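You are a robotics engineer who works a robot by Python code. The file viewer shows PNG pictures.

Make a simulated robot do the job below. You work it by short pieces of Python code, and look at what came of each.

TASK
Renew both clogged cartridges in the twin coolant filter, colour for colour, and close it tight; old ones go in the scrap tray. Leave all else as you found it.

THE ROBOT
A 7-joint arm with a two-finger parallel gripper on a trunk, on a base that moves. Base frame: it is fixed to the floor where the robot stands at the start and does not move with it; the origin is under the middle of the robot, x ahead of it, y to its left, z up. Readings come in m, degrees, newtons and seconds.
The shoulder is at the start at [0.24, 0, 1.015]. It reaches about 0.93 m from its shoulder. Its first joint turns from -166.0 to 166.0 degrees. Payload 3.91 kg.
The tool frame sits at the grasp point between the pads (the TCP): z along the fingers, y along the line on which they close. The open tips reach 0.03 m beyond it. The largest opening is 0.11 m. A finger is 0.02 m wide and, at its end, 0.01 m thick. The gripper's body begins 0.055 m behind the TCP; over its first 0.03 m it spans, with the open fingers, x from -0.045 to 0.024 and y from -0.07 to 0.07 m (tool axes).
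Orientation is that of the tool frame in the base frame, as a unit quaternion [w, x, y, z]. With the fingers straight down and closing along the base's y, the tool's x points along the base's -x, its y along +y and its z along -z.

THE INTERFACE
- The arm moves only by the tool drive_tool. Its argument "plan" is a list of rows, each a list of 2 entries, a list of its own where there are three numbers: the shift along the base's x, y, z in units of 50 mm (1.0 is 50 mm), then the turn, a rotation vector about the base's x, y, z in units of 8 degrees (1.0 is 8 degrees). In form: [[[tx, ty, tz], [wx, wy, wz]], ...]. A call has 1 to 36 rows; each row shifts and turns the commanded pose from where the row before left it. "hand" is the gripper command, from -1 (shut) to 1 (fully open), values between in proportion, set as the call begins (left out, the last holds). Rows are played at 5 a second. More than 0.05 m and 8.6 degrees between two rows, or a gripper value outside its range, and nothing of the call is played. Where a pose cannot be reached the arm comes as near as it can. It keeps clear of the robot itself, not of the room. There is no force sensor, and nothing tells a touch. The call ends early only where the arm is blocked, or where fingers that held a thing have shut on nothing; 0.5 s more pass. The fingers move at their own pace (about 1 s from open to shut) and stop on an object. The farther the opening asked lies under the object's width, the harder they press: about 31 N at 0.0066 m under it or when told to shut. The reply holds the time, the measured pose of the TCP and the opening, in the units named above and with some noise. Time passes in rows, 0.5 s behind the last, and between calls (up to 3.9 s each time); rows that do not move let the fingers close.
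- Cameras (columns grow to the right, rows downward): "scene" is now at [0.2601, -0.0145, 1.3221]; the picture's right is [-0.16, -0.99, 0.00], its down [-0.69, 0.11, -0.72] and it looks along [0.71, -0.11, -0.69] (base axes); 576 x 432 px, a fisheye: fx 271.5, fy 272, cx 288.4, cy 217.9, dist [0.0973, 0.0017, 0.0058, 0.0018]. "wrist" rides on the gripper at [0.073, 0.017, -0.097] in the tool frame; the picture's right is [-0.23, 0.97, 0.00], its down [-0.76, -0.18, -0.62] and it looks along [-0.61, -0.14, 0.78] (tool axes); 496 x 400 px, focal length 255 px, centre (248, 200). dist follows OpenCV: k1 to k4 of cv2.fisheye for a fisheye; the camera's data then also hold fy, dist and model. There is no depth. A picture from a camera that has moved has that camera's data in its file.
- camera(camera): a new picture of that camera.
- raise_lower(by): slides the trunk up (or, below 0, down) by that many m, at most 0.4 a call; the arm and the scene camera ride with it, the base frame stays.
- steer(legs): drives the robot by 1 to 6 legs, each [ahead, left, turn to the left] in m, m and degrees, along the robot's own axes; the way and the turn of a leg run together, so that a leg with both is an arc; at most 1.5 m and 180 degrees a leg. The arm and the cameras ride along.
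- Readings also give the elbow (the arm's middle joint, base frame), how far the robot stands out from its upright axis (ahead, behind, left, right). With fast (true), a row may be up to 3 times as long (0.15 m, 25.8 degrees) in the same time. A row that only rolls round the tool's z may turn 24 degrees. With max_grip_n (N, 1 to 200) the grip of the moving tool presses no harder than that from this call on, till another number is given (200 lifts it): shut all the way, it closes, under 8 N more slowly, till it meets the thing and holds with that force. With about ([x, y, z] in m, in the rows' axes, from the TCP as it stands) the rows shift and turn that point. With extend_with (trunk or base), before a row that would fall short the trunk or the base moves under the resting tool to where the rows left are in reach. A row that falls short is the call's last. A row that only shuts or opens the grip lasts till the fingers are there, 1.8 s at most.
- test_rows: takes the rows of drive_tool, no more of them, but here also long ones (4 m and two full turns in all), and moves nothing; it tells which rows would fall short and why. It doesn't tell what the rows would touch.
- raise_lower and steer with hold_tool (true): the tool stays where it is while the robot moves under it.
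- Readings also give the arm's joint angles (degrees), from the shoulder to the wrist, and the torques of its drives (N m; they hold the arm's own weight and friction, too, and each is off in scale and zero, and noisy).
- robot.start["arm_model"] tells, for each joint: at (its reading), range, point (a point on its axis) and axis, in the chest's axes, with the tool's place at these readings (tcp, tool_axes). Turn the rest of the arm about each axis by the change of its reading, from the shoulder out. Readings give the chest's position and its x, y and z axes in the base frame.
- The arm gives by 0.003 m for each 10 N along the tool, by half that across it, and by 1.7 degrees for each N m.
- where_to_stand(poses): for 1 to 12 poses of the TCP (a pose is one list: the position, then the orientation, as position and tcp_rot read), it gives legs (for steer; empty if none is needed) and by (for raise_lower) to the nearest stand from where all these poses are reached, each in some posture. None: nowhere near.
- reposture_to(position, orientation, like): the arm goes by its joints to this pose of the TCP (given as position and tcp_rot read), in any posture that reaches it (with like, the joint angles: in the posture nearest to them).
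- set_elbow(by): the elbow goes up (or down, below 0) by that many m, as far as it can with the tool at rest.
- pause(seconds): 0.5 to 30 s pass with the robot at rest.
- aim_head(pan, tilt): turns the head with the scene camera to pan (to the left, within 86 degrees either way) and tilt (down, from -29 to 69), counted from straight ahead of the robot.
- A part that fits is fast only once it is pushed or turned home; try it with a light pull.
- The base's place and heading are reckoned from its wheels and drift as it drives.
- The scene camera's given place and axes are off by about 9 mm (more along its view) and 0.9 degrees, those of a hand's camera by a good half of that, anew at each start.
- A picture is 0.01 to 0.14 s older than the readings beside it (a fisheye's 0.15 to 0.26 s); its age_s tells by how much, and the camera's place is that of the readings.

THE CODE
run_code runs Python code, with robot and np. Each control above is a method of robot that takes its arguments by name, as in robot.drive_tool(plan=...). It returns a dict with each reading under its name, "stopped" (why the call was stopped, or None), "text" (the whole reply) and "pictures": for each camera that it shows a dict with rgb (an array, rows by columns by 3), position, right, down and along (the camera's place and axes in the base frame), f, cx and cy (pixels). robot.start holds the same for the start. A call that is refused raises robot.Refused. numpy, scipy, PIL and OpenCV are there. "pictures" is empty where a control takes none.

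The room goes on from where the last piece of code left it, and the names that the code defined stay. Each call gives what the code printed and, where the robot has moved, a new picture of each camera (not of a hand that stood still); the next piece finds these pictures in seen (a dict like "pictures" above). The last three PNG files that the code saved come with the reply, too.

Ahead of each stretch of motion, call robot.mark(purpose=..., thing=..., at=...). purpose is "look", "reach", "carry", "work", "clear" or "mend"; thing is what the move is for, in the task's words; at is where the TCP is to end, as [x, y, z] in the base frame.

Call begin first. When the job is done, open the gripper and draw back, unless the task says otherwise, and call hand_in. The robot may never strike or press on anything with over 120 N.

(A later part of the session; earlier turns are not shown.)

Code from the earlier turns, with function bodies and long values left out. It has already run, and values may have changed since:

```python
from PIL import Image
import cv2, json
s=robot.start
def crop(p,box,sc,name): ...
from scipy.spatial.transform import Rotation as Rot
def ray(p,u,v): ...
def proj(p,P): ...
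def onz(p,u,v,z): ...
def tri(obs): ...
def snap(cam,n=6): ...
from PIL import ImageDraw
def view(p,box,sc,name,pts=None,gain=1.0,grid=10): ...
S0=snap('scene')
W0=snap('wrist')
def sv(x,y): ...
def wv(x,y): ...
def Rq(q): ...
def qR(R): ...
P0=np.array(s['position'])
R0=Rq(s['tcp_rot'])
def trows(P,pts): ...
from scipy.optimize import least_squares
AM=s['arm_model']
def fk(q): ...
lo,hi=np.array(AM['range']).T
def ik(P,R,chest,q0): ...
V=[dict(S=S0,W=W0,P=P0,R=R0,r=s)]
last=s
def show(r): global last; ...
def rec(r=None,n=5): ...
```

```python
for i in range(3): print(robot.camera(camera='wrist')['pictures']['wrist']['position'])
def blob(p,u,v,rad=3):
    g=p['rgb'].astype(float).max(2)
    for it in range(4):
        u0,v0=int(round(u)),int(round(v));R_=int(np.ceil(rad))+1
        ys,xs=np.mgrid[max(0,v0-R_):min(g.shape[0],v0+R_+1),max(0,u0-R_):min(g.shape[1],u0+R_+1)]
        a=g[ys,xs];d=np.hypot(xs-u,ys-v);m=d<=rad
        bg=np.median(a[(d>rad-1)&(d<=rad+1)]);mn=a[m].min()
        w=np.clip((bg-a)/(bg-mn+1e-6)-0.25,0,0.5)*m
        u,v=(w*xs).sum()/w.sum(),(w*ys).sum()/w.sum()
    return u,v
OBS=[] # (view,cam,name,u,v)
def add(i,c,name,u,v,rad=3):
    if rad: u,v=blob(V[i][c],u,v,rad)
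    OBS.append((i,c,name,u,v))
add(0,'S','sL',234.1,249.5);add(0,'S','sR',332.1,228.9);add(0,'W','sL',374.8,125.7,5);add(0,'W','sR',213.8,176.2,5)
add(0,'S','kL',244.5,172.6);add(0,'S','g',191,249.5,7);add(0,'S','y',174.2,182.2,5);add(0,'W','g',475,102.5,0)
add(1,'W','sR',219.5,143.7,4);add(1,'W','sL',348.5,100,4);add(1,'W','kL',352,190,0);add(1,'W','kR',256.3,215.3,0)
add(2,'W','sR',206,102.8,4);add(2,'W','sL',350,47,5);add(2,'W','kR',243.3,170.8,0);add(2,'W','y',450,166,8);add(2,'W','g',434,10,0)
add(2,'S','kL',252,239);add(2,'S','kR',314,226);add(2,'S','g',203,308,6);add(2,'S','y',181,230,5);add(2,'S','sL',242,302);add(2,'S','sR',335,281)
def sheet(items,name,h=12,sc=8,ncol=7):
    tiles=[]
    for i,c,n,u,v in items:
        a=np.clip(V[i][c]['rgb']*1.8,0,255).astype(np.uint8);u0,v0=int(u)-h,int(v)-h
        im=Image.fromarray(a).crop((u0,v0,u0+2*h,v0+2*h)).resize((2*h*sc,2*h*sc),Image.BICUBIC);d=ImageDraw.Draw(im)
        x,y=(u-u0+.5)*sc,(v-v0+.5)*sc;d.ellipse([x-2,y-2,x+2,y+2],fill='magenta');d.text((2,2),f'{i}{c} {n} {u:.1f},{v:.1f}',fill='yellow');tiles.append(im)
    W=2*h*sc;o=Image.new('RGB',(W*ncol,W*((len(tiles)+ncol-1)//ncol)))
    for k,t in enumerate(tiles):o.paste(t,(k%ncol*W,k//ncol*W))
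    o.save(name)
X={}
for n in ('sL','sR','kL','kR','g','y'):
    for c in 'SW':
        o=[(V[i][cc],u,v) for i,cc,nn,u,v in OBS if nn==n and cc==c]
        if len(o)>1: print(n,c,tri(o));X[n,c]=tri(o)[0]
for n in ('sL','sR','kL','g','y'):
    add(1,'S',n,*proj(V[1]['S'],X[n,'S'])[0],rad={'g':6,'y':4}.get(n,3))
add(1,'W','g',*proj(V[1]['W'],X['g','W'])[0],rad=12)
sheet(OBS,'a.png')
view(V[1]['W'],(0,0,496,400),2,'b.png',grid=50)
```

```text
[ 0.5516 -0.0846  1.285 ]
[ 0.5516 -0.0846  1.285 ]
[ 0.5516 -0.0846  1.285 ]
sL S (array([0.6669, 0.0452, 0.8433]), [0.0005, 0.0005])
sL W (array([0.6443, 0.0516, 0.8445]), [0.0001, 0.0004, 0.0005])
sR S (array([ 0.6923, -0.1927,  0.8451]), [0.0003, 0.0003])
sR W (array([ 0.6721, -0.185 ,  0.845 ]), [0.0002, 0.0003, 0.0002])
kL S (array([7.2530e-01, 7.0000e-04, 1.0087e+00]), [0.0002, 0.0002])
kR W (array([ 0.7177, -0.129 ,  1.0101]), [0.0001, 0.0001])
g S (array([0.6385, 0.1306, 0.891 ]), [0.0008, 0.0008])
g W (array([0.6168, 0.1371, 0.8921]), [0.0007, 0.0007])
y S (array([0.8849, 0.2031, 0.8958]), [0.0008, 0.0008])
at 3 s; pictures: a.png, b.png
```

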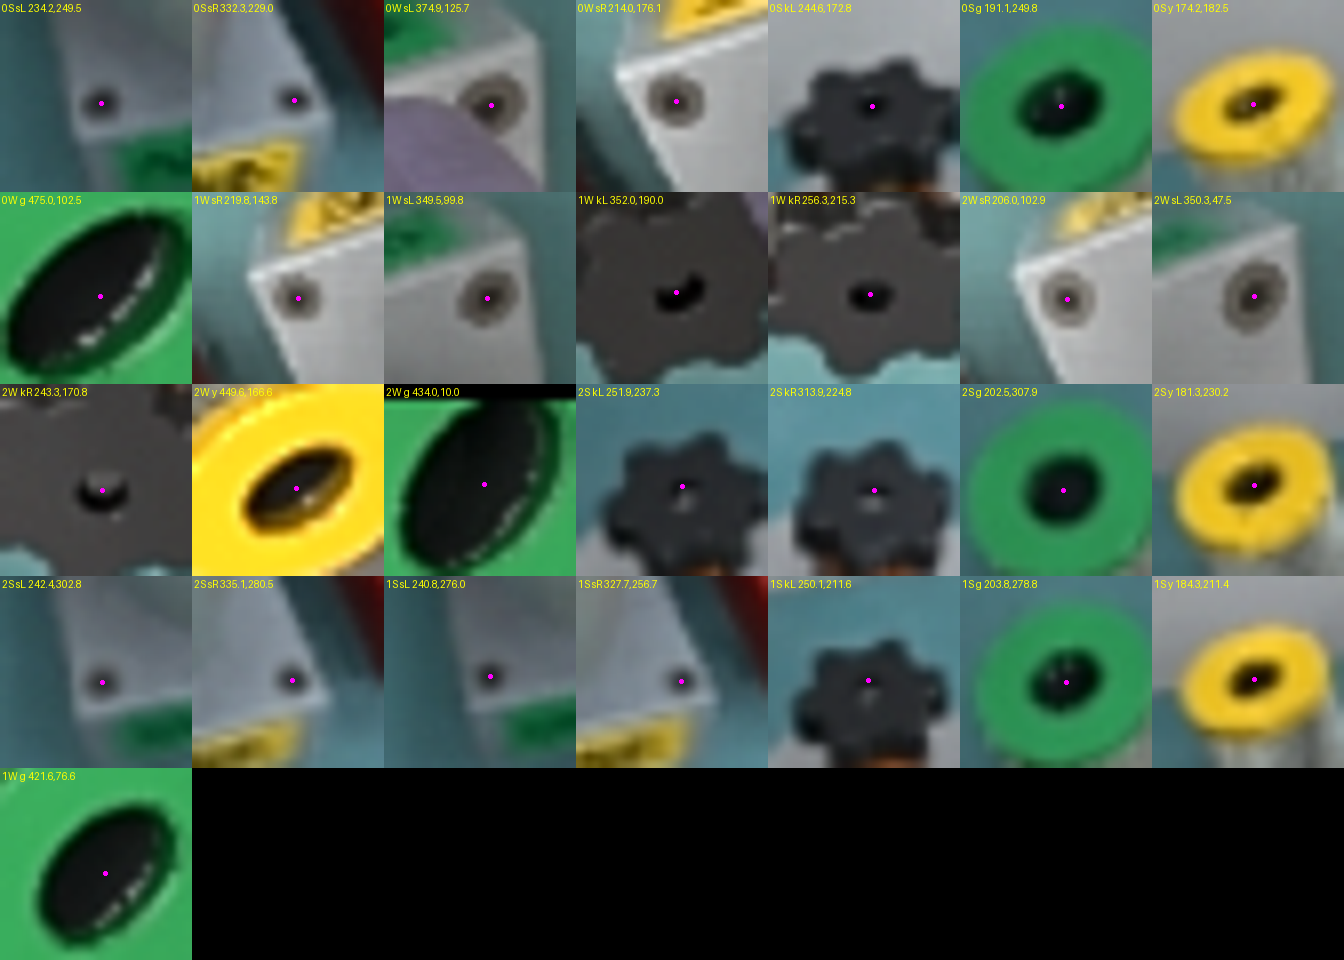

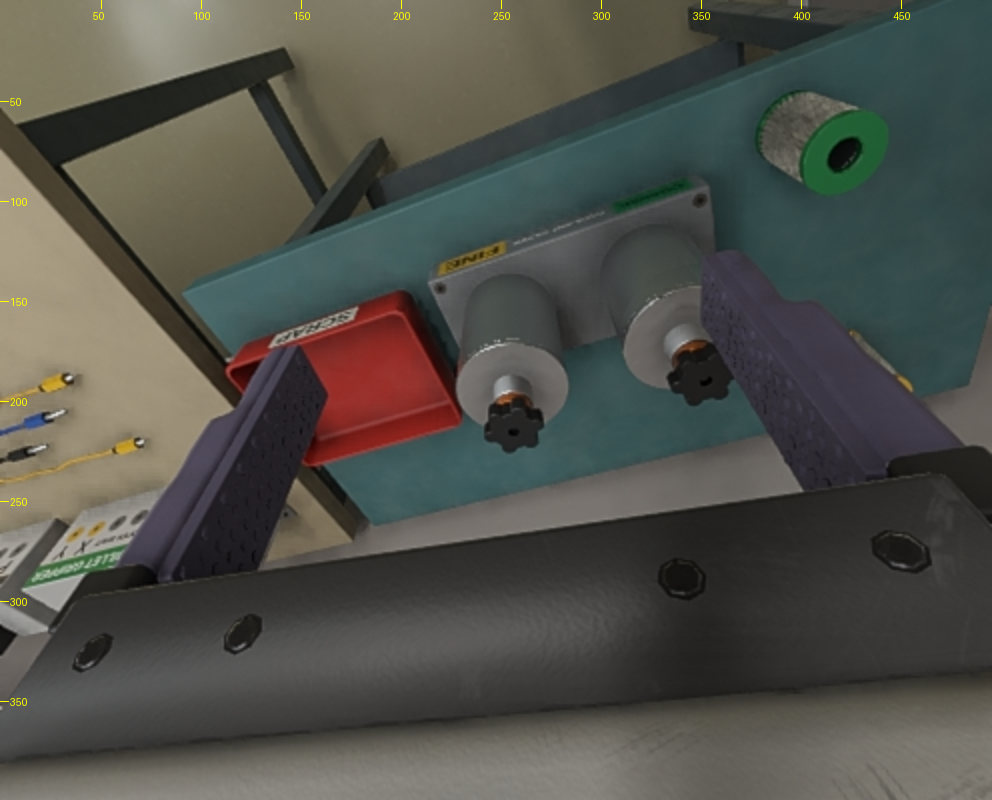

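```python
def camR(p): 
    M=np.stack([p['right'],p['down'],p['along']],1);U,_,Vt=np.linalg.svd(M);return U@Vt
CW_R=R0.T@camR(V[0]['W'])
print([ (V[i]['R'].T@(V[i]['W']['position']-V[i]['P'])).round(4) for i in range(3)])
CW_t=np.array([0.073,0.017,-0.097])
CAL={'S':np.zeros(6),'W':np.zeros(6)}
def cor(p,c=None):
    if c is None: c=CAL['S' if p.get('model')=='fisheye' else 'W']
    M=camR(p);q=dict(p);q['position']=p['position']+M@c[:3];M=M@Rot.from_rotvec(c[3:]).as_matrix()
    q['right'],q['down'],q['along']=M.T;return q
def toolcam(p=None):
    q=dict(p or V[0]['W']);q['position']=CW_t;q['right'],q['down'],q['along']=CW_R.T;return q
view(V[2]['W'],(125,160,185,220),12,'a.png',gain=1.8,grid=5)
view(V[1]['W'],(335,115,395,175),12,'b.png',gain=1.8,grid=5)
view(V[2]['S'],(260,170,375,220),10,'c.png',gain=1.8,grid=5)
```

```text
[array([ 0.0724,  0.0182, -0.0965]), array([ 0.0719,  0.0168, -0.0964]), array([ 0.0738,  0.0184, -0.0963])]
at 3 s; pictures: a.png, b.png, c.png
```

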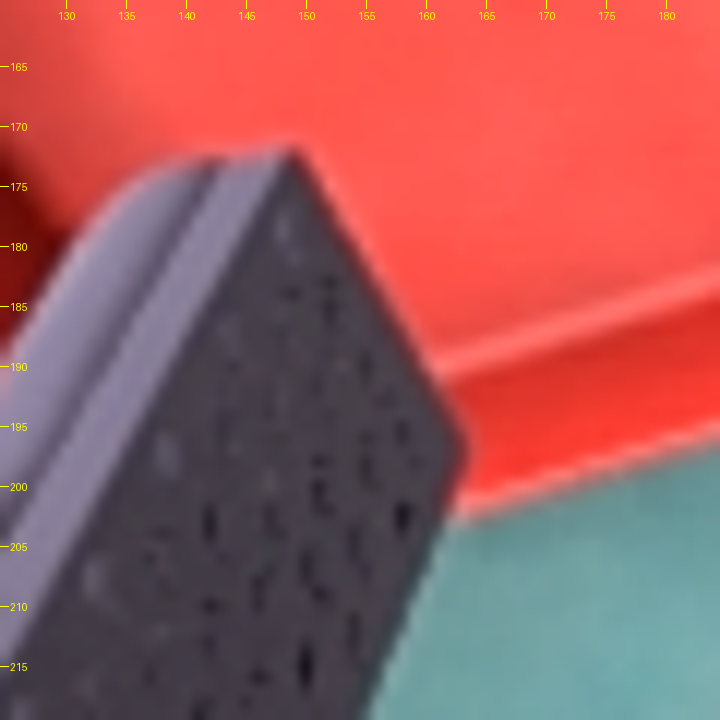

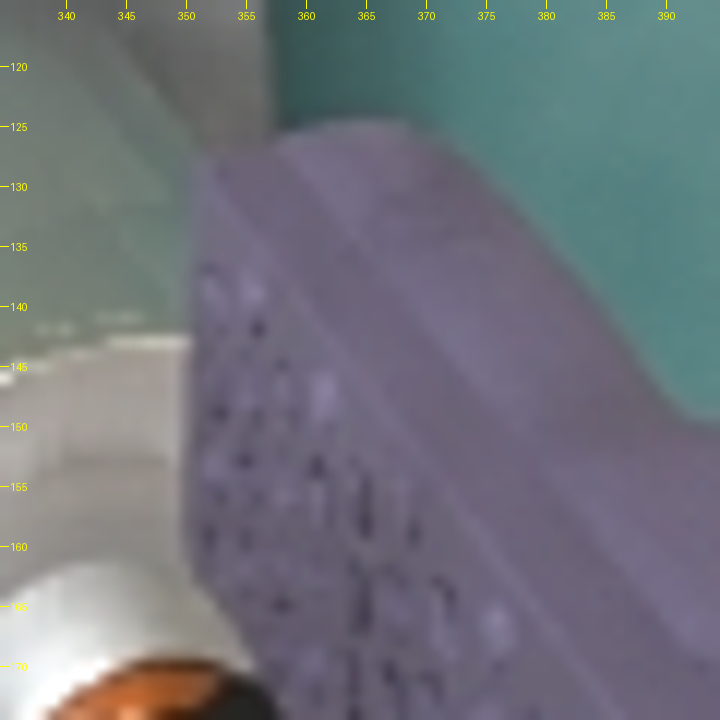

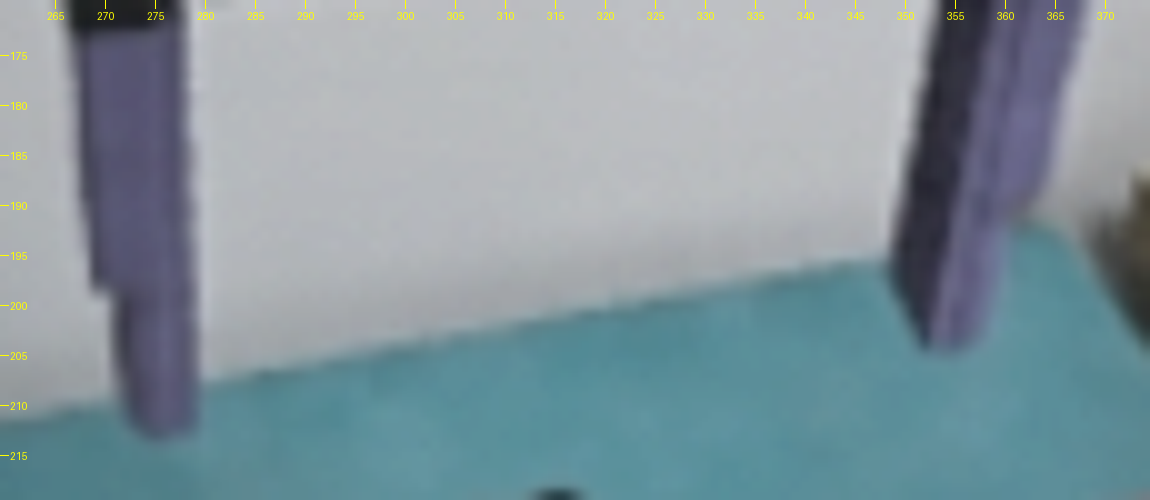

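```python
CW_t=np.array([0.0728,0.0173,-0.0967])
FW=[([.01,-.055,.03],149,171.5),([-.01,-.055,.03],163.8,196.5),([.01,.055,.03],350.6,127.5),([-.01,.055,.03],349.8,161.5)]
FS=[([.01,-.055,.03],352.2,205),([-.01,-.055,.03],348.2,196.5),([.01,.055,.03],279.5,213)]
def pose(v):
    R=camR(v['W'])@CW_R.T; return v['W']['position']-R@CW_t,R
PT={'sL':[.645,.05,.845],'sR':[.67,-.185,.845],'kL':[.7,0,1.01],'kR':[.72,-.13,1.01],'g':[.62,.137,.89],'y':[.87,.2,.89]}
def BA():
    names=list(PT)
    def f(x):
        c={'S':x[:6],'W':x[6:12]};od=np.r_[x[12:14],0];P=dict(zip(names,x[14:].reshape(-1,3)));r=[]
        for i,cc,n,u,v in OBS:
            r+=list((proj(cor(V[i][cc],c[cc]),P[n]+(od if i<2 else 0))[0]-[u,v])/(0.8 if n[0]=='k' else 0.35))
        for t,u,v in FW: r+=list((proj(cor(toolcam(),c['W']),t)[0]-[u,v])/0.6)
        p,R=pose(V[2])
        for t,u,v in FS: r+=list((proj(cor(V[2]['S'],c['S']),p+R@t)[0]-[u,v])/0.7)
        r+=list(x[:3]/.007)+list(x[3:6]/.012)+list(x[6:9]/.004)+list(x[9:12]/.007)+list(x[12:14]/.002)
        r+=[(P['sL'][2]-P['sR'][2])/.0002,(P['kL'][2]-P['kR'][2])/.0005,(P['g'][2]-P['y'][2])/.0003]
        return np.array(r)
    o=least_squares(f,np.r_[CAL['S'],CAL['W'],0,0,np.array([PT[n] for n in names]).ravel()],loss='soft_l1',x_scale=0.001)
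    x=o.x;CAL['S']=x[:6];CAL['W']=x[6:12];sd=np.sqrt(np.diag(np.linalg.inv(o.jac.T@o.jac)))
    print('S',x[:6].round(4),'W',x[6:12].round(4),'od',x[12:14].round(4),'rms',np.sqrt(np.mean(o.fun**2)).round(2))
    for k,n in enumerate(names): PT[n]=x[14+3*k:17+3*k];print(n,PT[n].round(4),sd[14+3*k:17+3*k].round(4))
    print([(OBS[k][:3],o.fun[2*k:2*k+2].round(1)) for k in range(len(OBS)) if np.abs(o.fun[2*k:2*k+2]).max()>2], o.fun[2*len(OBS):].round(1))
BA()
def ortho(p,c,z,half,n=600,gain=1.6,step=None,circ=()):
    # picture: up=+x, left=+y
    g=np.linspace(half,-half,n);Xx,Yy=np.meshgrid(c[0]+g,c[1]+g,indexing='ij')
    uv=proj(cor(p),np.stack([Xx.ravel(),Yy.ravel(),np.full(n*n,z)],1)).astype(np.float32).reshape(n,n,2)
    a=cv2.remap(p['rgb'],uv[...,0],uv[...,1],cv2.INTER_CUBIC);im=Image.fromarray(np.clip(a*gain,0,255).astype(np.uint8));d=ImageDraw.Draw(im)
    k=(n-1)/(2*half)
    if step:
        for x in np.arange(np.ceil((c[0]-half)/step)*step,c[0]+half,step):
            t=(c[0]+half-x)*k;d.line([0,t,n,t],fill=(255,255,0));d.text((2,t),f'{x:.2f}',fill='white')
        for y in np.arange(np.ceil((c[1]-half)/step)*step,c[1]+half,step):
            t=(c[1]+half-y)*k;d.line([t,0,t,n],fill=(255,255,0));d.text((t+2,2),f'{y:.2f}',fill='white')
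    m=(n-1)/2;d.line([m-5,m,m+5,m],fill='magenta');d.line([m,m-5,m,m+5],fill='magenta')
    for r_ in circ: d.ellipse([m-r_*k,m-r_*k,m+r_*k,m+r_*k],outline='magenta')
    return im
def cat(ims,name):
    o=Image.new('RGB',(sum(i.width for i in ims),max(i.height for i in ims)));x=0
    for i in ims:o.paste(i,(x,0));x+=i.width
    o.save(name)
cat([ortho(V[1]['W'],PT['kL'],PT['kL'][2],.03,450,2.2,circ=[.02]),ortho(V[2]['S'],PT['kL'],PT['kL'][2],.03,450,2.2,circ=[.02]),ortho(V[2]['W'],PT['kR'],PT['kR'][2],.03,450,2.2,circ=[.02])],'a.png')
ortho(V[2]['S'],[.78,-.05],0.815,.45,1000,step=.1).save('b.png')
```

```text
S [ 0.0052  0.0053 -0.0064 -0.016  -0.0127 -0.0017] W [-0.0004 -0.0024  0.004  -0.0063 -0.0004  0.002 ] od [-0.0004 -0.0005] rms 0.6
sL [0.6476 0.0506 0.8418] [0.0016 0.0015 0.0022]
sR [ 0.6751 -0.1856  0.8418] [0.0016 0.0012 0.0022]
kL [0.7047 0.0047 1.0083] [0.0036 0.0014 0.0036]
kR [ 0.7191 -0.1296  1.0083] [0.0029 0.0012 0.0036]
g [0.6193 0.1348 0.8901] [0.0015 0.0018 0.0019]
y [0.8674 0.2112 0.8901] [0.0031 0.0027 0.0019]
[] [-0.3 -2.2  0.5  1.4 -0.3 -0.1 -0.  -0.2 -0.5 -0.2 -0.4 -0.2  0.5 -0.7
  0.7  0.8 -0.9 -1.3 -1.1 -0.1 -0.1 -0.6  1.  -0.9 -0.1  0.3 -0.2 -0.3
  0.  -0.  -0. ]
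at 3 s; pictures: a.png, b.png
```

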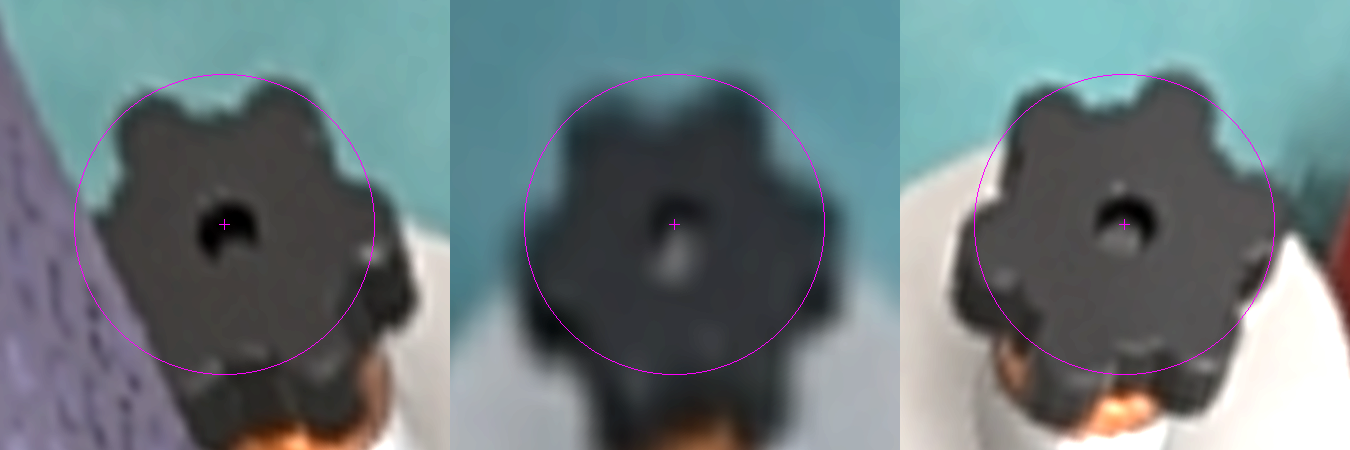

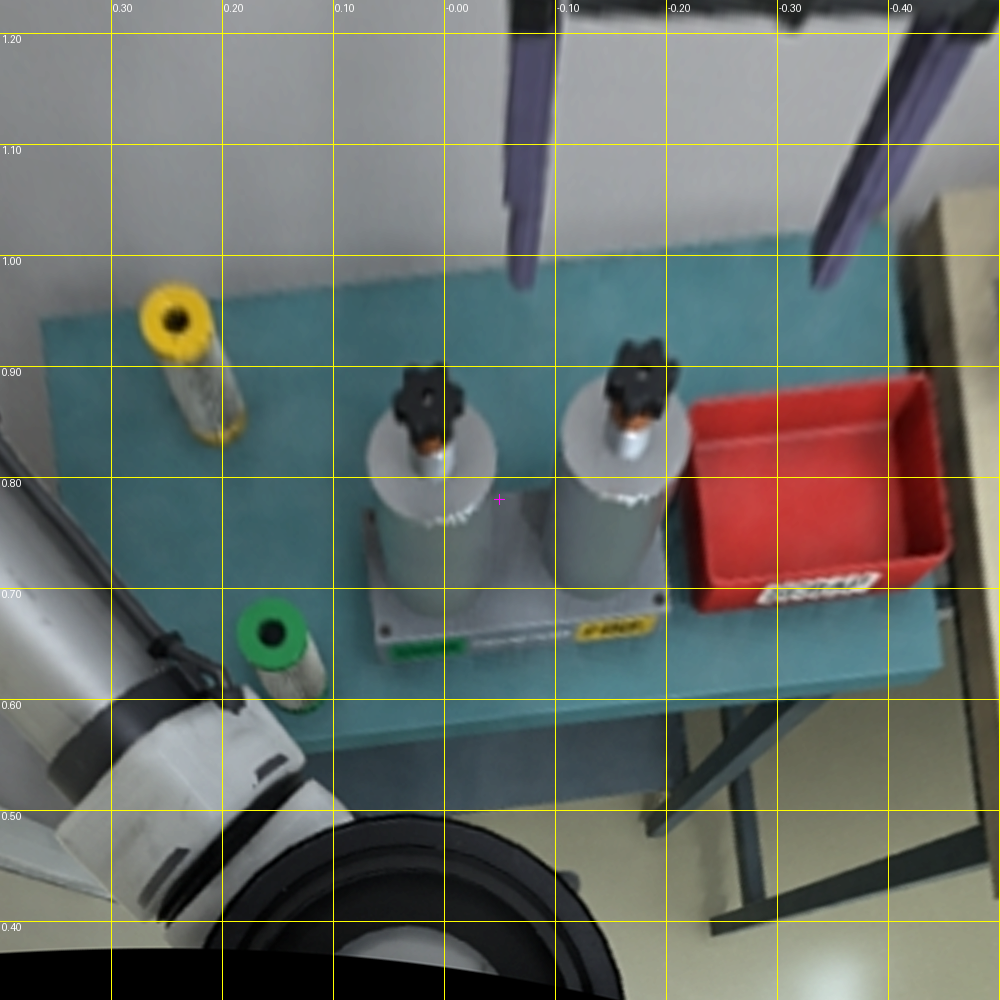

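```python
def Rz(a): return Rot.from_euler('z',a,degrees=True).as_matrix()
def tcp():
    w=robot.camera(camera='wrist')['pictures']['wrist'];return pose({'W':w})
CMD=np.r_[tcp()[0],0.]
print(CMD)
def hw(w): return float(np.clip(w/0.055-1,-1,1))
def path(wps,step=0.04,rstep=8.0,rnd=0.025,ease=True):
    pts=[CMD.copy()]+[np.array(list(w)+([np.nan] if len(w)==3 else []),float) for w in wps]
    for i in range(1,len(pts)):
        if np.isnan(pts[i][3]): pts[i][3]=pts[i-1][3]
    D=[pts[0]]
    for i in range(1,len(pts)-1):
        a,b,c=pts[i-1:i+2];la,lc=np.linalg.norm((a-b)[:3]),np.linalg.norm((c-b)[:3]);r_=min(rnd,la/2,lc/2)
        if r_<1e-4: D.append(b);continue
        p,q=b+(a-b)*r_/la,b+(c-b)*r_/lc
        D+=[(1-t)**2*p+2*t*(1-t)*b+t*t*q for t in np.linspace(0,1,9)]
    D=np.array(D+[pts[-1]]);dd=np.diff(D,axis=0)
    L=np.r_[0,np.cumsum(np.maximum(np.linalg.norm(dd[:,:3],axis=1)/step,np.abs(dd[:,3])/rstep)+1e-9)]
    if ease and L[-1]>1.2:
        n=int(np.ceil(L[-1]-1.4));w=np.r_[0.5,np.ones(max(n,0)),0.6,0.3]
    else: w=np.ones(int(np.ceil(L[-1]-1e-6)) or 1)
    t=np.r_[0,np.cumsum(w)]/w.sum()*L[-1]
    Q=np.stack([np.interp(t,L,D[:,k]) for k in range(4)],1);d=np.diff(Q,axis=0)
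    return [[[float(x) for x in e[:3]/0.05],[0,0,float(e[3]/8)]] for e in d],pts[-1]
def status():
    p,R=tcp();e=Rot.from_matrix(R@(Rz(CMD[3])@R0).T).as_rotvec(degrees=True)
    print('  cmd',CMD.round(4),'err mm',((p-CMD[:3])*1000).round(1),'deg',e.round(2));return p-CMD[:3],e
def go(*wps,w=None,grip=None,hold=0,**k):
    global CMD
    rows,end=path(wps,**k);rows+=[[[0,0,0],[0,0,0]]]*hold;kw={}
    if w is not None: kw['hand']=hw(w)
    if grip: kw['max_grip_n']=grip
    t=robot.test_rows(plan=rows)['text']
    if 'short: row' in t: raise Exception(t)
    r=robot.drive_tool(plan=rows,**kw);CMD=end;show(r);status()
    if r['stopped']: raise Exception(r['text'])
    return r
def hand(w,grip=None,n=1):
    kw={'max_grip_n':grip} if grip else {}
    r=robot.drive_tool(plan=[[[0,0,0],[0,0,0]]]*n,hand=hw(w),**kw);show(r);status();return r
print(robot.test_rows(plan=path([[.7047,.0047,1.075,-23.4]])[0])['text'])
robot.mark(purpose='reach',thing='knob of the green (coarse) filter bowl',at=[0.7047,0.0047,1.028])
go([.7047,.0047,1.11,-23.4],[.7047,.0047,1.07,-23.4],w=0.07,rnd=.04)
v=rec()
view(v['W'],(130,20,400,260),4,'a.png',gain=1.6,pts=None)
view(v['S'],(200,170,350,320),6,'b.png',gain=1.6)
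```

```text
[ 0.6243922  -0.10180178  1.18827661  0.        ]
every row is in reach
stopped None | pos [0.7047, 0.006, 1.0704] rot [-0.001, 0.204, 0.979, 0.002] w 0.0699 
  q [-63.9, 102.8, 72.7, 121.3, 70.0, 97.7, 142.7] tq [0.7, 14.97, -6.03, -1.74, -0.08, 0.02, -0.07] chest [0.219, 0.0007, 1.1256] t 5.0
  cmd [ 7.047e-01  4.700e-03  1.070e+00 -2.340e+01] err mm [0.3 0.7 0.1] deg [ 0.13 -0.07 -0.27]
view 3
at 5 s; pictures: scene, wrist, a.png, b.png
```

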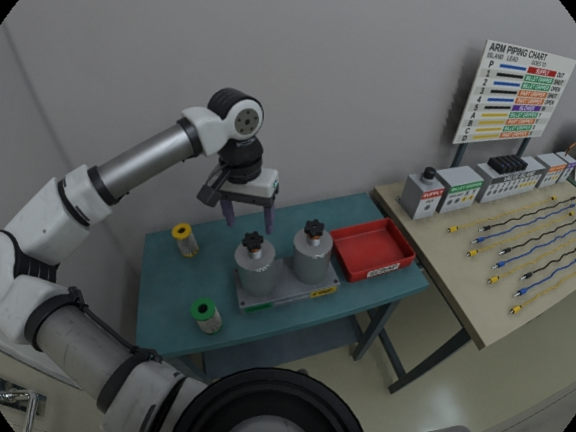

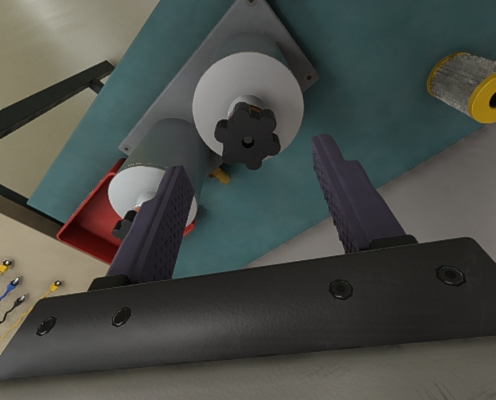

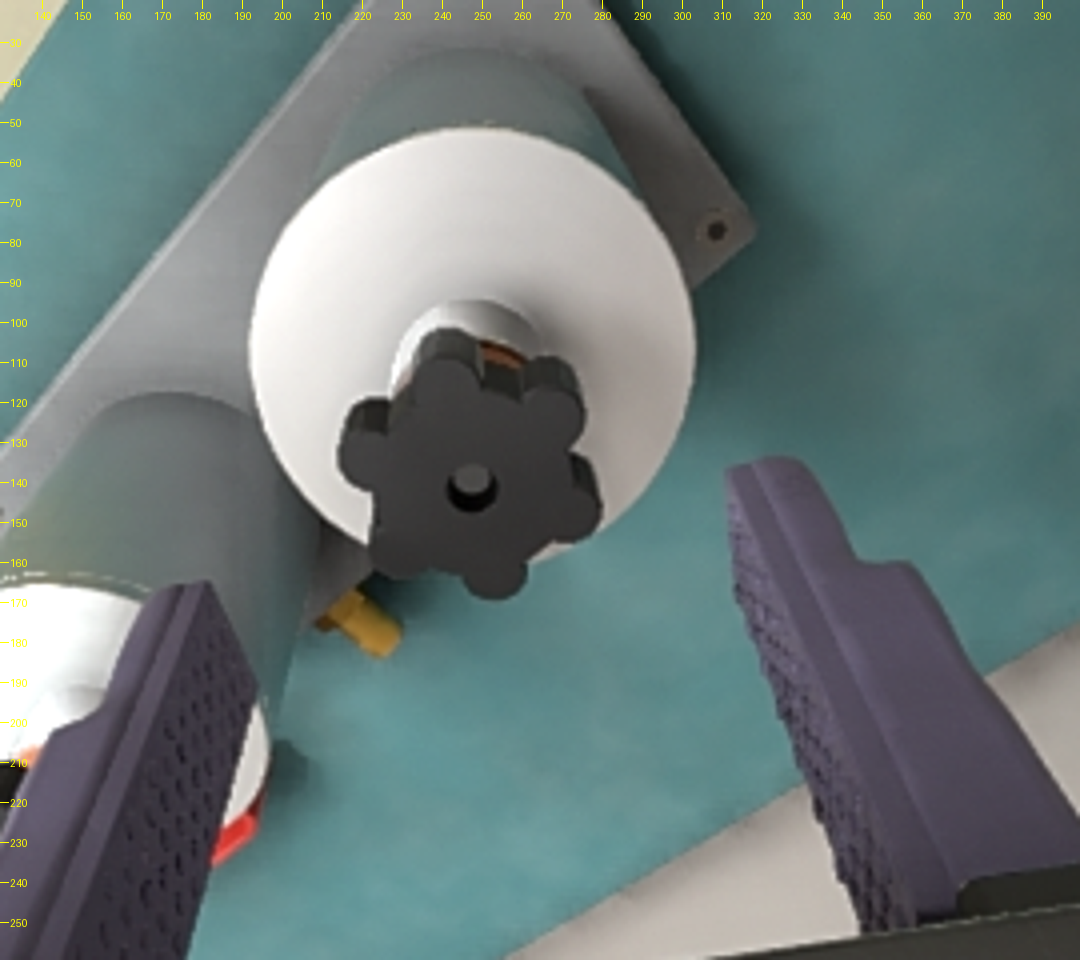

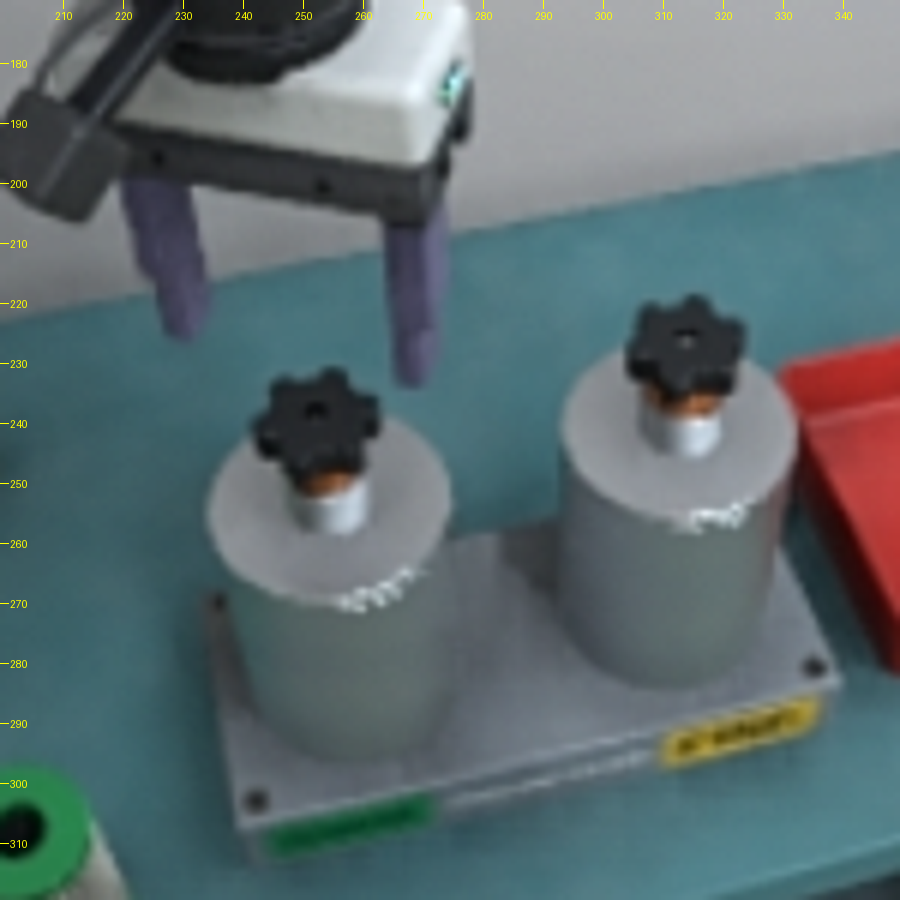

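```python
from scipy.ndimage import map_coordinates
np.set_printoptions(suppress=True,linewidth=160)
def circle(c,r,n=72,a0=0,a1=360):
    a=np.radians(np.linspace(a0,a1,n,endpoint=False));return np.array(c)+r*np.stack([np.cos(a),np.sin(a),0*a],1)
def edges(p,c,r,srch=2.5,thr=12,n=60,a0=0,a1=360):
    q=cor(p);a=proj(q,circle(c,r,n,a0,a1));t=proj(q,circle(c,r,n,a0+.5,a1+.5))-a;t/=np.linalg.norm(t,axis=1)[:,None];nn=t[:,::-1]*[1,-1]
    img=p['rgb'].astype(float);out=[];ss=np.arange(-srch,srch+.01,.1)
    for A,N in zip(a,nn):
        if not(3<A[0]<img.shape[1]-4 and 3<A[1]<img.shape[0]-4):continue
        f=lambda o:np.stack([map_coordinates(img[...,k],[A[1]+N[1]*(ss+o),A[0]+N[0]*(ss+o)],order=1) for k in range(3)],1)
        g=np.linalg.norm(f(.7)-f(-.7),axis=1);k=g.argmax()
        if g[k]>thr and 4<k<len(ss)-5:
            w=np.clip(g-.6*g[k],0,None)*(np.abs(ss-ss[k])<1.2);out.append(A+N*(w@ss)/w.sum())
    return np.array(out)
def rays(p,uv):
    uv=np.asarray(uv,float)
    if p.get('model')=='fisheye':
        K=np.array([[p['f'],0,p['cx']],[0,p['fy'],p['cy']],[0,0,1.]]);xy=cv2.fisheye.undistortPoints(uv[None].copy(),K,np.array(p['dist'],float))[0]
    else: xy=(uv-[p['cx'],p['cy']])/p['f']
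    return np.c_[xy,np.ones(len(xy))]@np.stack([p['right'],p['down'],p['along']])
def back(q,uv,z):
    d=rays(q,uv);return q['position']+d*((z-q['position'][2])/d[:,2])[:,None]
def fitc(p,c,r,fixr=False,srch=4,**k):
    c=np.array(c,float)
    for sr in (srch,2,1.6):
        e=edges(p,c,r,sr,**k);B=back(cor(p),e,c[2])
        o=least_squares(lambda x:np.r_[np.hypot(B[:,0]-x[0],B[:,1]-x[1])-(r if fixr else x[2]),(x[2]-r)*1e-3],[c[0],c[1],r],loss='cauchy',f_scale=.0003)
        c[:2]=o.x[:2];r=o.x[2]
    ok=np.abs(o.fun[:-1])<.0007
    return c,r,e[ok]
add(3,'W','kL',247.4,141.2,0);add(3,'W','sB',308.5,77,4);add(3,'W','sR',127,147,3);add(3,'S','sB',236,270,2.5)
PT['sB']=np.array([.745,.062,.842])
OBS[:]=[o for o in OBS if not(o[1]=='S' and o[2][0]=='k')]
RAD={'bL':.041,'bR':.041,'g':.027,'y':.027};CIR=[]
def BA(verbose=True):
    names=list(PT);rn=list(RAD);N=14+3*len(names)
    def f(x):
        c={'S':x[:6],'W':x[6:12]};od=np.r_[x[12:14],0];P=dict(zip(names,x[14:N].reshape(-1,3)));RR=dict(zip(rn,x[N:]));r=[];C={}
        def cam(i,cc):
            if (i,cc) not in C:C[i,cc]=cor(V[i][cc],c[cc])
            return C[i,cc]
        for i,cc,n,u,v in OBS:
            r+=list((proj(cam(i,cc),P[n]+(od if i<2 else 0))[0]-[u,v])/(0.6 if n[0]=='k' else 0.35))
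        for t,u,v in FW: r+=list((proj(cor(toolcam(),c['W']),t)[0]-[u,v])/0.6)
        p,R=pose(V[2])
        for t,u,v in FS: r+=list((proj(cam(2,'S'),p+R@t)[0]-[u,v])/0.7)
        r+=list(x[:3]/.007)+list(x[3:6]/.012)+list(x[6:9]/.004)+list(x[9:12]/.007)+list(x[12:14]/.002)
        r+=[(P['sL'][2]-P['sR'][2])/.0002,(P['sL'][2]-P['sB'][2])/.0002,(P['kL'][2]-P['kR'][2])/.0005,(P['g'][2]-P['y'][2])/.0003,(P['bL'][2]-P['bR'][2])/.0003]
        for i,cc,n,e in CIR:
            q=cam(i,cc);Pc=P[n]+(od if i<2 else 0);B=back(q,e,Pc[2])
            r+=list((np.linalg.norm(B-Pc,axis=1)-RR[n])*q['f']/np.linalg.norm(Pc-q['position'])/0.9)
        return np.array(r)
    o=least_squares(f,np.r_[CAL['S'],CAL['W'],0,0,np.array([PT[n] for n in names]).ravel(),[RAD[n] for n in rn]],loss='soft_l1',x_scale=0.001)
    x=o.x;CAL['S']=x[:6];CAL['W']=x[6:12];sd=np.sqrt(np.diag(np.linalg.pinv(o.jac.T@o.jac)))
    print('S',x[:6].round(4),'W',x[6:12].round(4),'od',x[12:14].round(4),'rms',np.sqrt(np.mean(o.fun**2)).round(2))
    for k,n in enumerate(names): PT[n]=x[14+3*k:17+3*k];print(n,PT[n].round(4),sd[14+3*k:17+3*k].round(4))
    RAD.update(zip(rn,x[N:]));print({k:round(float(a),4) for k,a in RAD.items()})
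    print([(OBS[k][:3],o.fun[2*k:2*k+2].round(1)) for k in range(len(OBS)) if np.abs(o.fun[2*k:2*k+2]).max()>2], o.fun[2*len(OBS):2*len(OBS)+14].round(1))
print(tri([(cor(V[3]['W']),247.5,108),(cor(V[2]['S']),254.3,253.5),(cor(V[0]['S']),247,193)]))
PT['bL']=np.array([.7045,.004,.972]);PT['bR']=np.array([.719,-.1296,.972])
for n,L in {'bL':[(0,'S'),(2,'S'),(0,'W'),(1,'W'),(2,'W'),(3,'W')],'bR':[(0,'S'),(2,'S'),(0,'W'),(1,'W'),(2,'W')]}.items():
    for i,c in L:
        cc,r_,e=fitc(V[i][c],PT[n],.0415);print(n,i,c,cc.round(4),round(r_,4),len(e));CIR.append((i,c,n,e))
BA()
```

```text
(array([0.7032, 0.0058, 0.956 ]), [0.0015, 0.001, 0.0005])
bL 0 S [0.6877 0.0038 0.972 ] 0.0432 37
bL 2 S [0.6935 0.0037 0.972 ] 0.0435 38
bL 0 W [0.7028 0.0048 0.972 ] 0.042 6
bL 1 W [0.7032 0.0031 0.972 ] 0.0393 10
bL 2 W [0.6976 0.0011 0.972 ] 0.043 49
bL 3 W [0.702  0.0076 0.972 ] 0.0416 50
bR 0 S [ 0.7025 -0.1257  0.972 ] 0.0432 39
bR 2 S [ 0.7082 -0.1268  0.972 ] 0.0435 43
bR 0 W [ 0.7161 -0.1283  0.972 ] 0.0397 4
bR 1 W [ 0.7093 -0.1282  0.972 ] 0.0429 42
bR 2 W [ 0.7123 -0.1279  0.972 ] 0.0429 49
S [ 0.0025  0.0044 -0.0067 -0.0169 -0.0067  0.0046] W [ 0.0004 -0.0031  0.0043 -0.0095 -0.0063  0.0085] od [ 0.0007 -0.0009] rms 1.14
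sL [0.6506 0.0512 0.8377] [0.0007 0.0008 0.0011]
sR [ 0.6765 -0.1876  0.8377] [0.0008 0.0008 0.0011]
kL [0.7064 0.0041 1.0052] [0.0008 0.0005 0.0016]
kR [ 0.7209 -0.1312  1.0052] [0.0013 0.0008 0.0017]
g [0.6222 0.1359 0.8874] [0.0009 0.001  0.0015]
y [0.8728 0.2105 0.8874] [0.0018 0.0014 0.0015]
sB [0.7506 0.0615 0.8377] [0.0007 0.0006 0.0011]
bL [0.7064 0.0043 0.9576] [0.0004 0.0003 0.0008]
bR [ 0.7201 -0.1309  0.9576] [0.0006 0.0005 0.0009]
{'bL': 0.0448, 'bR': 0.045, 'g': 0.1946, 'y': 0.141}
[] [-0.3 -0.3  0.9  3.  -0.3 -0.7  0.5 -0.7 -0.6 -0.2 -0.6 -0.2  0.8 -0.1]
at 5 s; pictures: none, as the robot has not moved
```

```python
CIR.clear();RAD['g']=RAD['y']=.028
for n,L in {'bL':[(0,'S'),(2,'S'),(0,'W'),(1,'W'),(2,'W'),(3,'W')],'bR':[(0,'S'),(2,'S'),(0,'W'),(1,'W'),(2,'W')]}.items():
    for i,c in L:
        cc,r_,e=fitc(V[i][c],PT[n],.045,srch=2.5);print(n,i,c,cc.round(4),round(r_,4),len(e));CIR.append((i,c,n,e))
del RAD['g'],RAD['y']
BA()
def prof(c,L): return np.vstack([circle([c[0],c[1],z],r_,48) for r_,z in L])
def side(p,c,z0,z1,half,sc=8000,gain=1.8):
    q=cor(p);d=np.array(c[:2])-q['position'][:2];d/=np.linalg.norm(d);t=np.array([d[1],-d[0]])
    return d,t
def frontz(p,c,r_,u,v):
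    o,d=ray(cor(p),u,v);a=d[:2]@d[:2];b=(o[:2]-c[:2])@d[:2];cc=((o[:2]-c[:2])**2).sum()-r_**2
    return round(float(o[2]+d[2]*(-b-np.sqrt(max(0,b*b-a*cc)))/a),4)
view(V[0]['S'],(225,160,270,205),20,'a.png',gain=2,grid=5,pts=prof(PT['kL'],[(.021,PT['kL'][2]),(.015,PT['bL'][2])]))
view(V[0]['W'],(345,205,410,255),16,'b.png',gain=2,grid=5,pts=prof(PT['kL'],[(.021,PT['kL'][2]),(.015,PT['bL'][2])]))
cat([ortho(V[3]['W'],PT['kL'],PT['kL'][2],.03,600,2.2,circ=[.0215,.004])],'c.png')
```

```text
bL 0 S [0.707  0.0036 0.9576] 0.045 36
bL 2 S [0.706  0.0039 0.9576] 0.0449 37
bL 0 W [0.7056 0.0032 0.9576] 0.045 30
bL 1 W [0.7059 0.0032 0.9576] 0.0451 30
bL 2 W [0.7058 0.0042 0.9576] 0.045 48
bL 3 W [0.7064 0.0043 0.9576] 0.0447 51
bR 0 S [ 0.7211 -0.1315  0.9576] 0.045 38
bR 2 S [ 0.7198 -0.1309  0.9576] 0.0449 41
bR 0 W [ 0.7202 -0.1317  0.9576] 0.0448 46
bR 1 W [ 0.7207 -0.1319  0.9576] 0.0449 44
bR 2 W [ 0.7201 -0.1309  0.9576] 0.0449 49
S [ 0.0023  0.0053 -0.006  -0.0158 -0.006   0.0052] W [ 0.0005 -0.0031  0.0041 -0.0099 -0.0074  0.0095] od [ 0.0004 -0.001 ] rms 0.36
sL [0.6508 0.0509 0.8382] [0.0006 0.0007 0.001 ]
sR [ 0.6764 -0.1876  0.8382] [0.0007 0.0007 0.001 ]
kL [0.7064 0.004  1.0054] [0.0008 0.0005 0.0016]
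kR [ 0.721  -0.1313  1.0055] [0.0014 0.0008 0.0017]
g [0.6227 0.1357 0.8877] [0.0008 0.001  0.0014]
y [0.8729 0.2099 0.8877] [0.0018 0.0013 0.0014]
sB [0.7506 0.0613 0.8382] [0.0006 0.0005 0.0011]
bL [0.7066 0.0041 0.9568] [0.0003 0.0003 0.0007]
bR [ 0.7207 -0.1312  0.9569] [0.0006 0.0004 0.0007]
{'bL': 0.045, 'bR': 0.0451}
[] [-0.1 -0.2  1.2  3.  -0.5 -0.9  0.4 -1.  -0.5 -0.7 -0.6 -0.7  0.7 -0.6]
at 5 s; pictures: a.png, b.png, c.png
```

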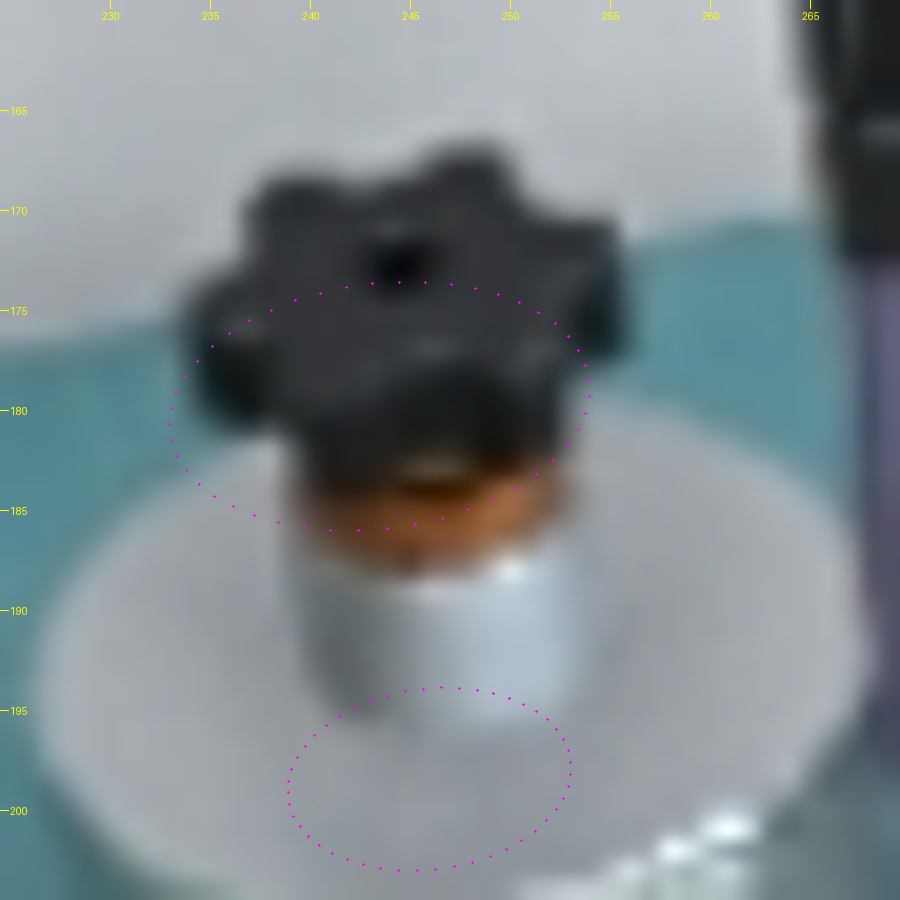

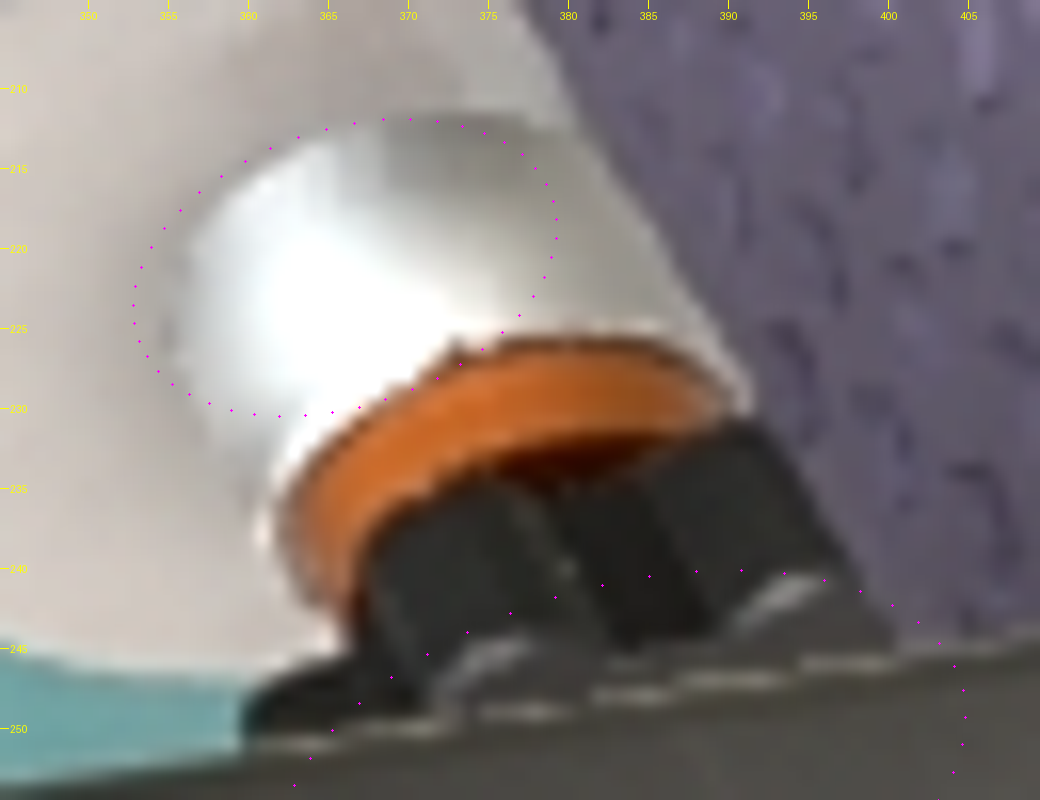

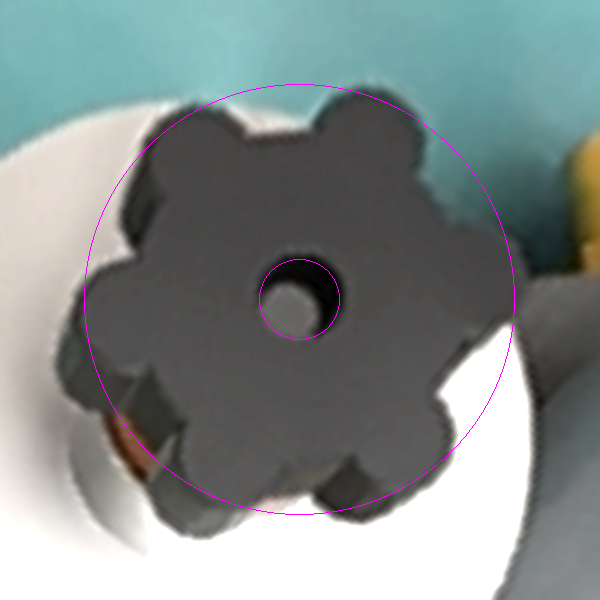

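```python
_view=view
def view(p,*a,**k): _view(cor(p),*a,**k)
AL=PT['bL'][:2].copy();AR=PT['bR'][:2].copy()
W=V[0]['W']
print('boss foot',frontz(W,AL,.016,364,214),'washer foot',frontz(W,AL,.0145,371,227.3),'washer top',frontz(W,AL,.0145,376,233),'valley foot',frontz(W,AL,.0165,380,235.5),'valley top',frontz(W,AL,.0165,385,244.5))
W=V[0]['S']
print('boss foot',frontz(W,AL,.016,247,195.8),'washer foot',frontz(W,AL,.0145,246,188.2),'washer top',frontz(W,AL,.0145,246,184.5),'valley top',frontz(W,AL,.0165,246,177.5))
L=[(.022,1.0052),(.016,.957),(.0145,.979),(.0145,.987)]
view(V[0]['W'],(345,205,410,255),14,'b.png',gain=2,grid=5,pts=prof(AL,L))
view(V[1]['W'],(235,180,280,230),16,'a.png',gain=2,grid=5,pts=prof(AR,L))
```

```text
boss foot 0.9581 washer foot 0.9778 washer top 0.9872 valley foot 0.9933 valley top 1.0052
boss foot 0.9596 washer foot 0.9786 washer top 0.988 valley top 1.0065
at 5 s; pictures: b.png, a.png
```

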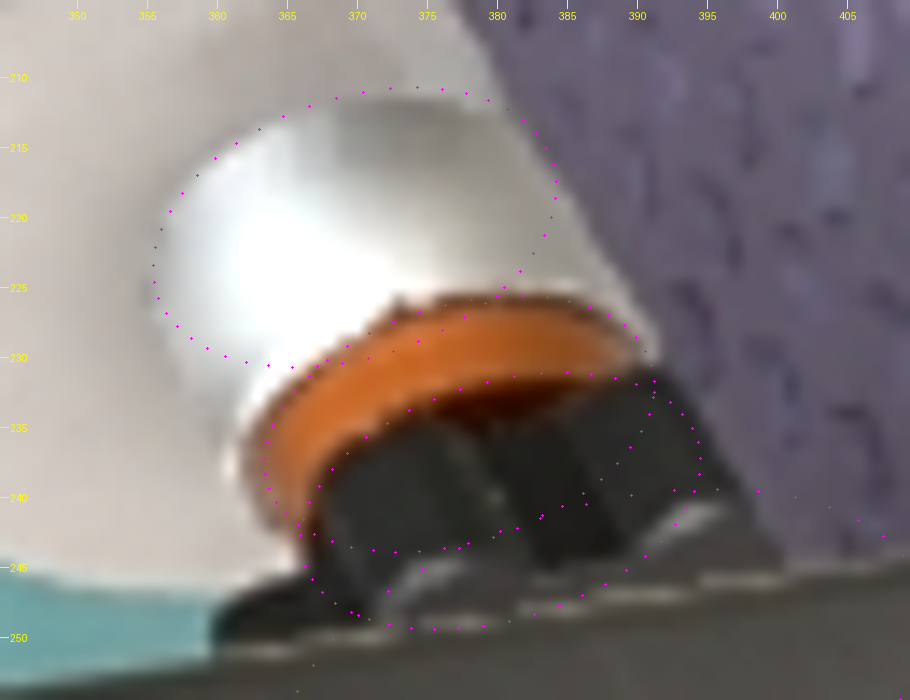

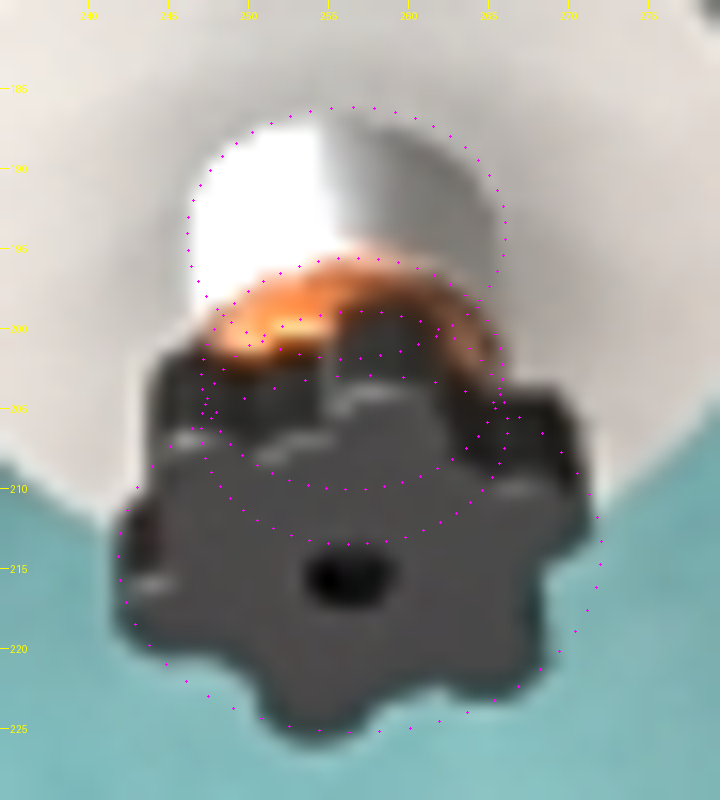

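```python
robot.mark(purpose='reach',thing='knob of the green (coarse) filter bowl',at=[*AL,1.020])
go([*AL,1.020,-23.8],w=0.056,step=.025)
hand(0);v=rec()
view(v['W'],(150,100,350,280),5,'a.png',gain=1.8)
```

```text
stopped None | pos [0.7076, 0.0035, 1.0209] rot [-0.001, 0.204, 0.979, 0.003] w 0.056 
  q [-63.8, 99.4, 78.6, 123.9, 75.9, 94.2, 141.9] tq [-0.16, 14.81, -5.94, -0.85, -0.01, -0.02, -0.07] chest [0.2191, 0.0007, 1.1256] t 6.3
  cmd [  0.7066   0.0041   1.02   -23.8   ] err mm [ 0.4  0.3 -0.4] deg [0.2  0.04 0.19]
stopped None | pos [0.7074, 0.0032, 1.0207] rot [-0.001, 0.205, 0.979, 0.001] w 0.0407 
  q [-63.8, 99.3, 78.6, 123.9, 75.9, 94.2, 142.1] tq [0.6, 15.93, -5.88, -0.89, 0.13, 0.21, -0.09] chest [0.2191, 0.0006, 1.1256] t 7.6
  cmd [  0.7066   0.0041   1.02   -23.8   ] err mm [ 0.5 -2.3 -0.2] deg [0.07 0.09 0.02]
view 4
at 8 s; pictures: scene, wrist, a.png
```

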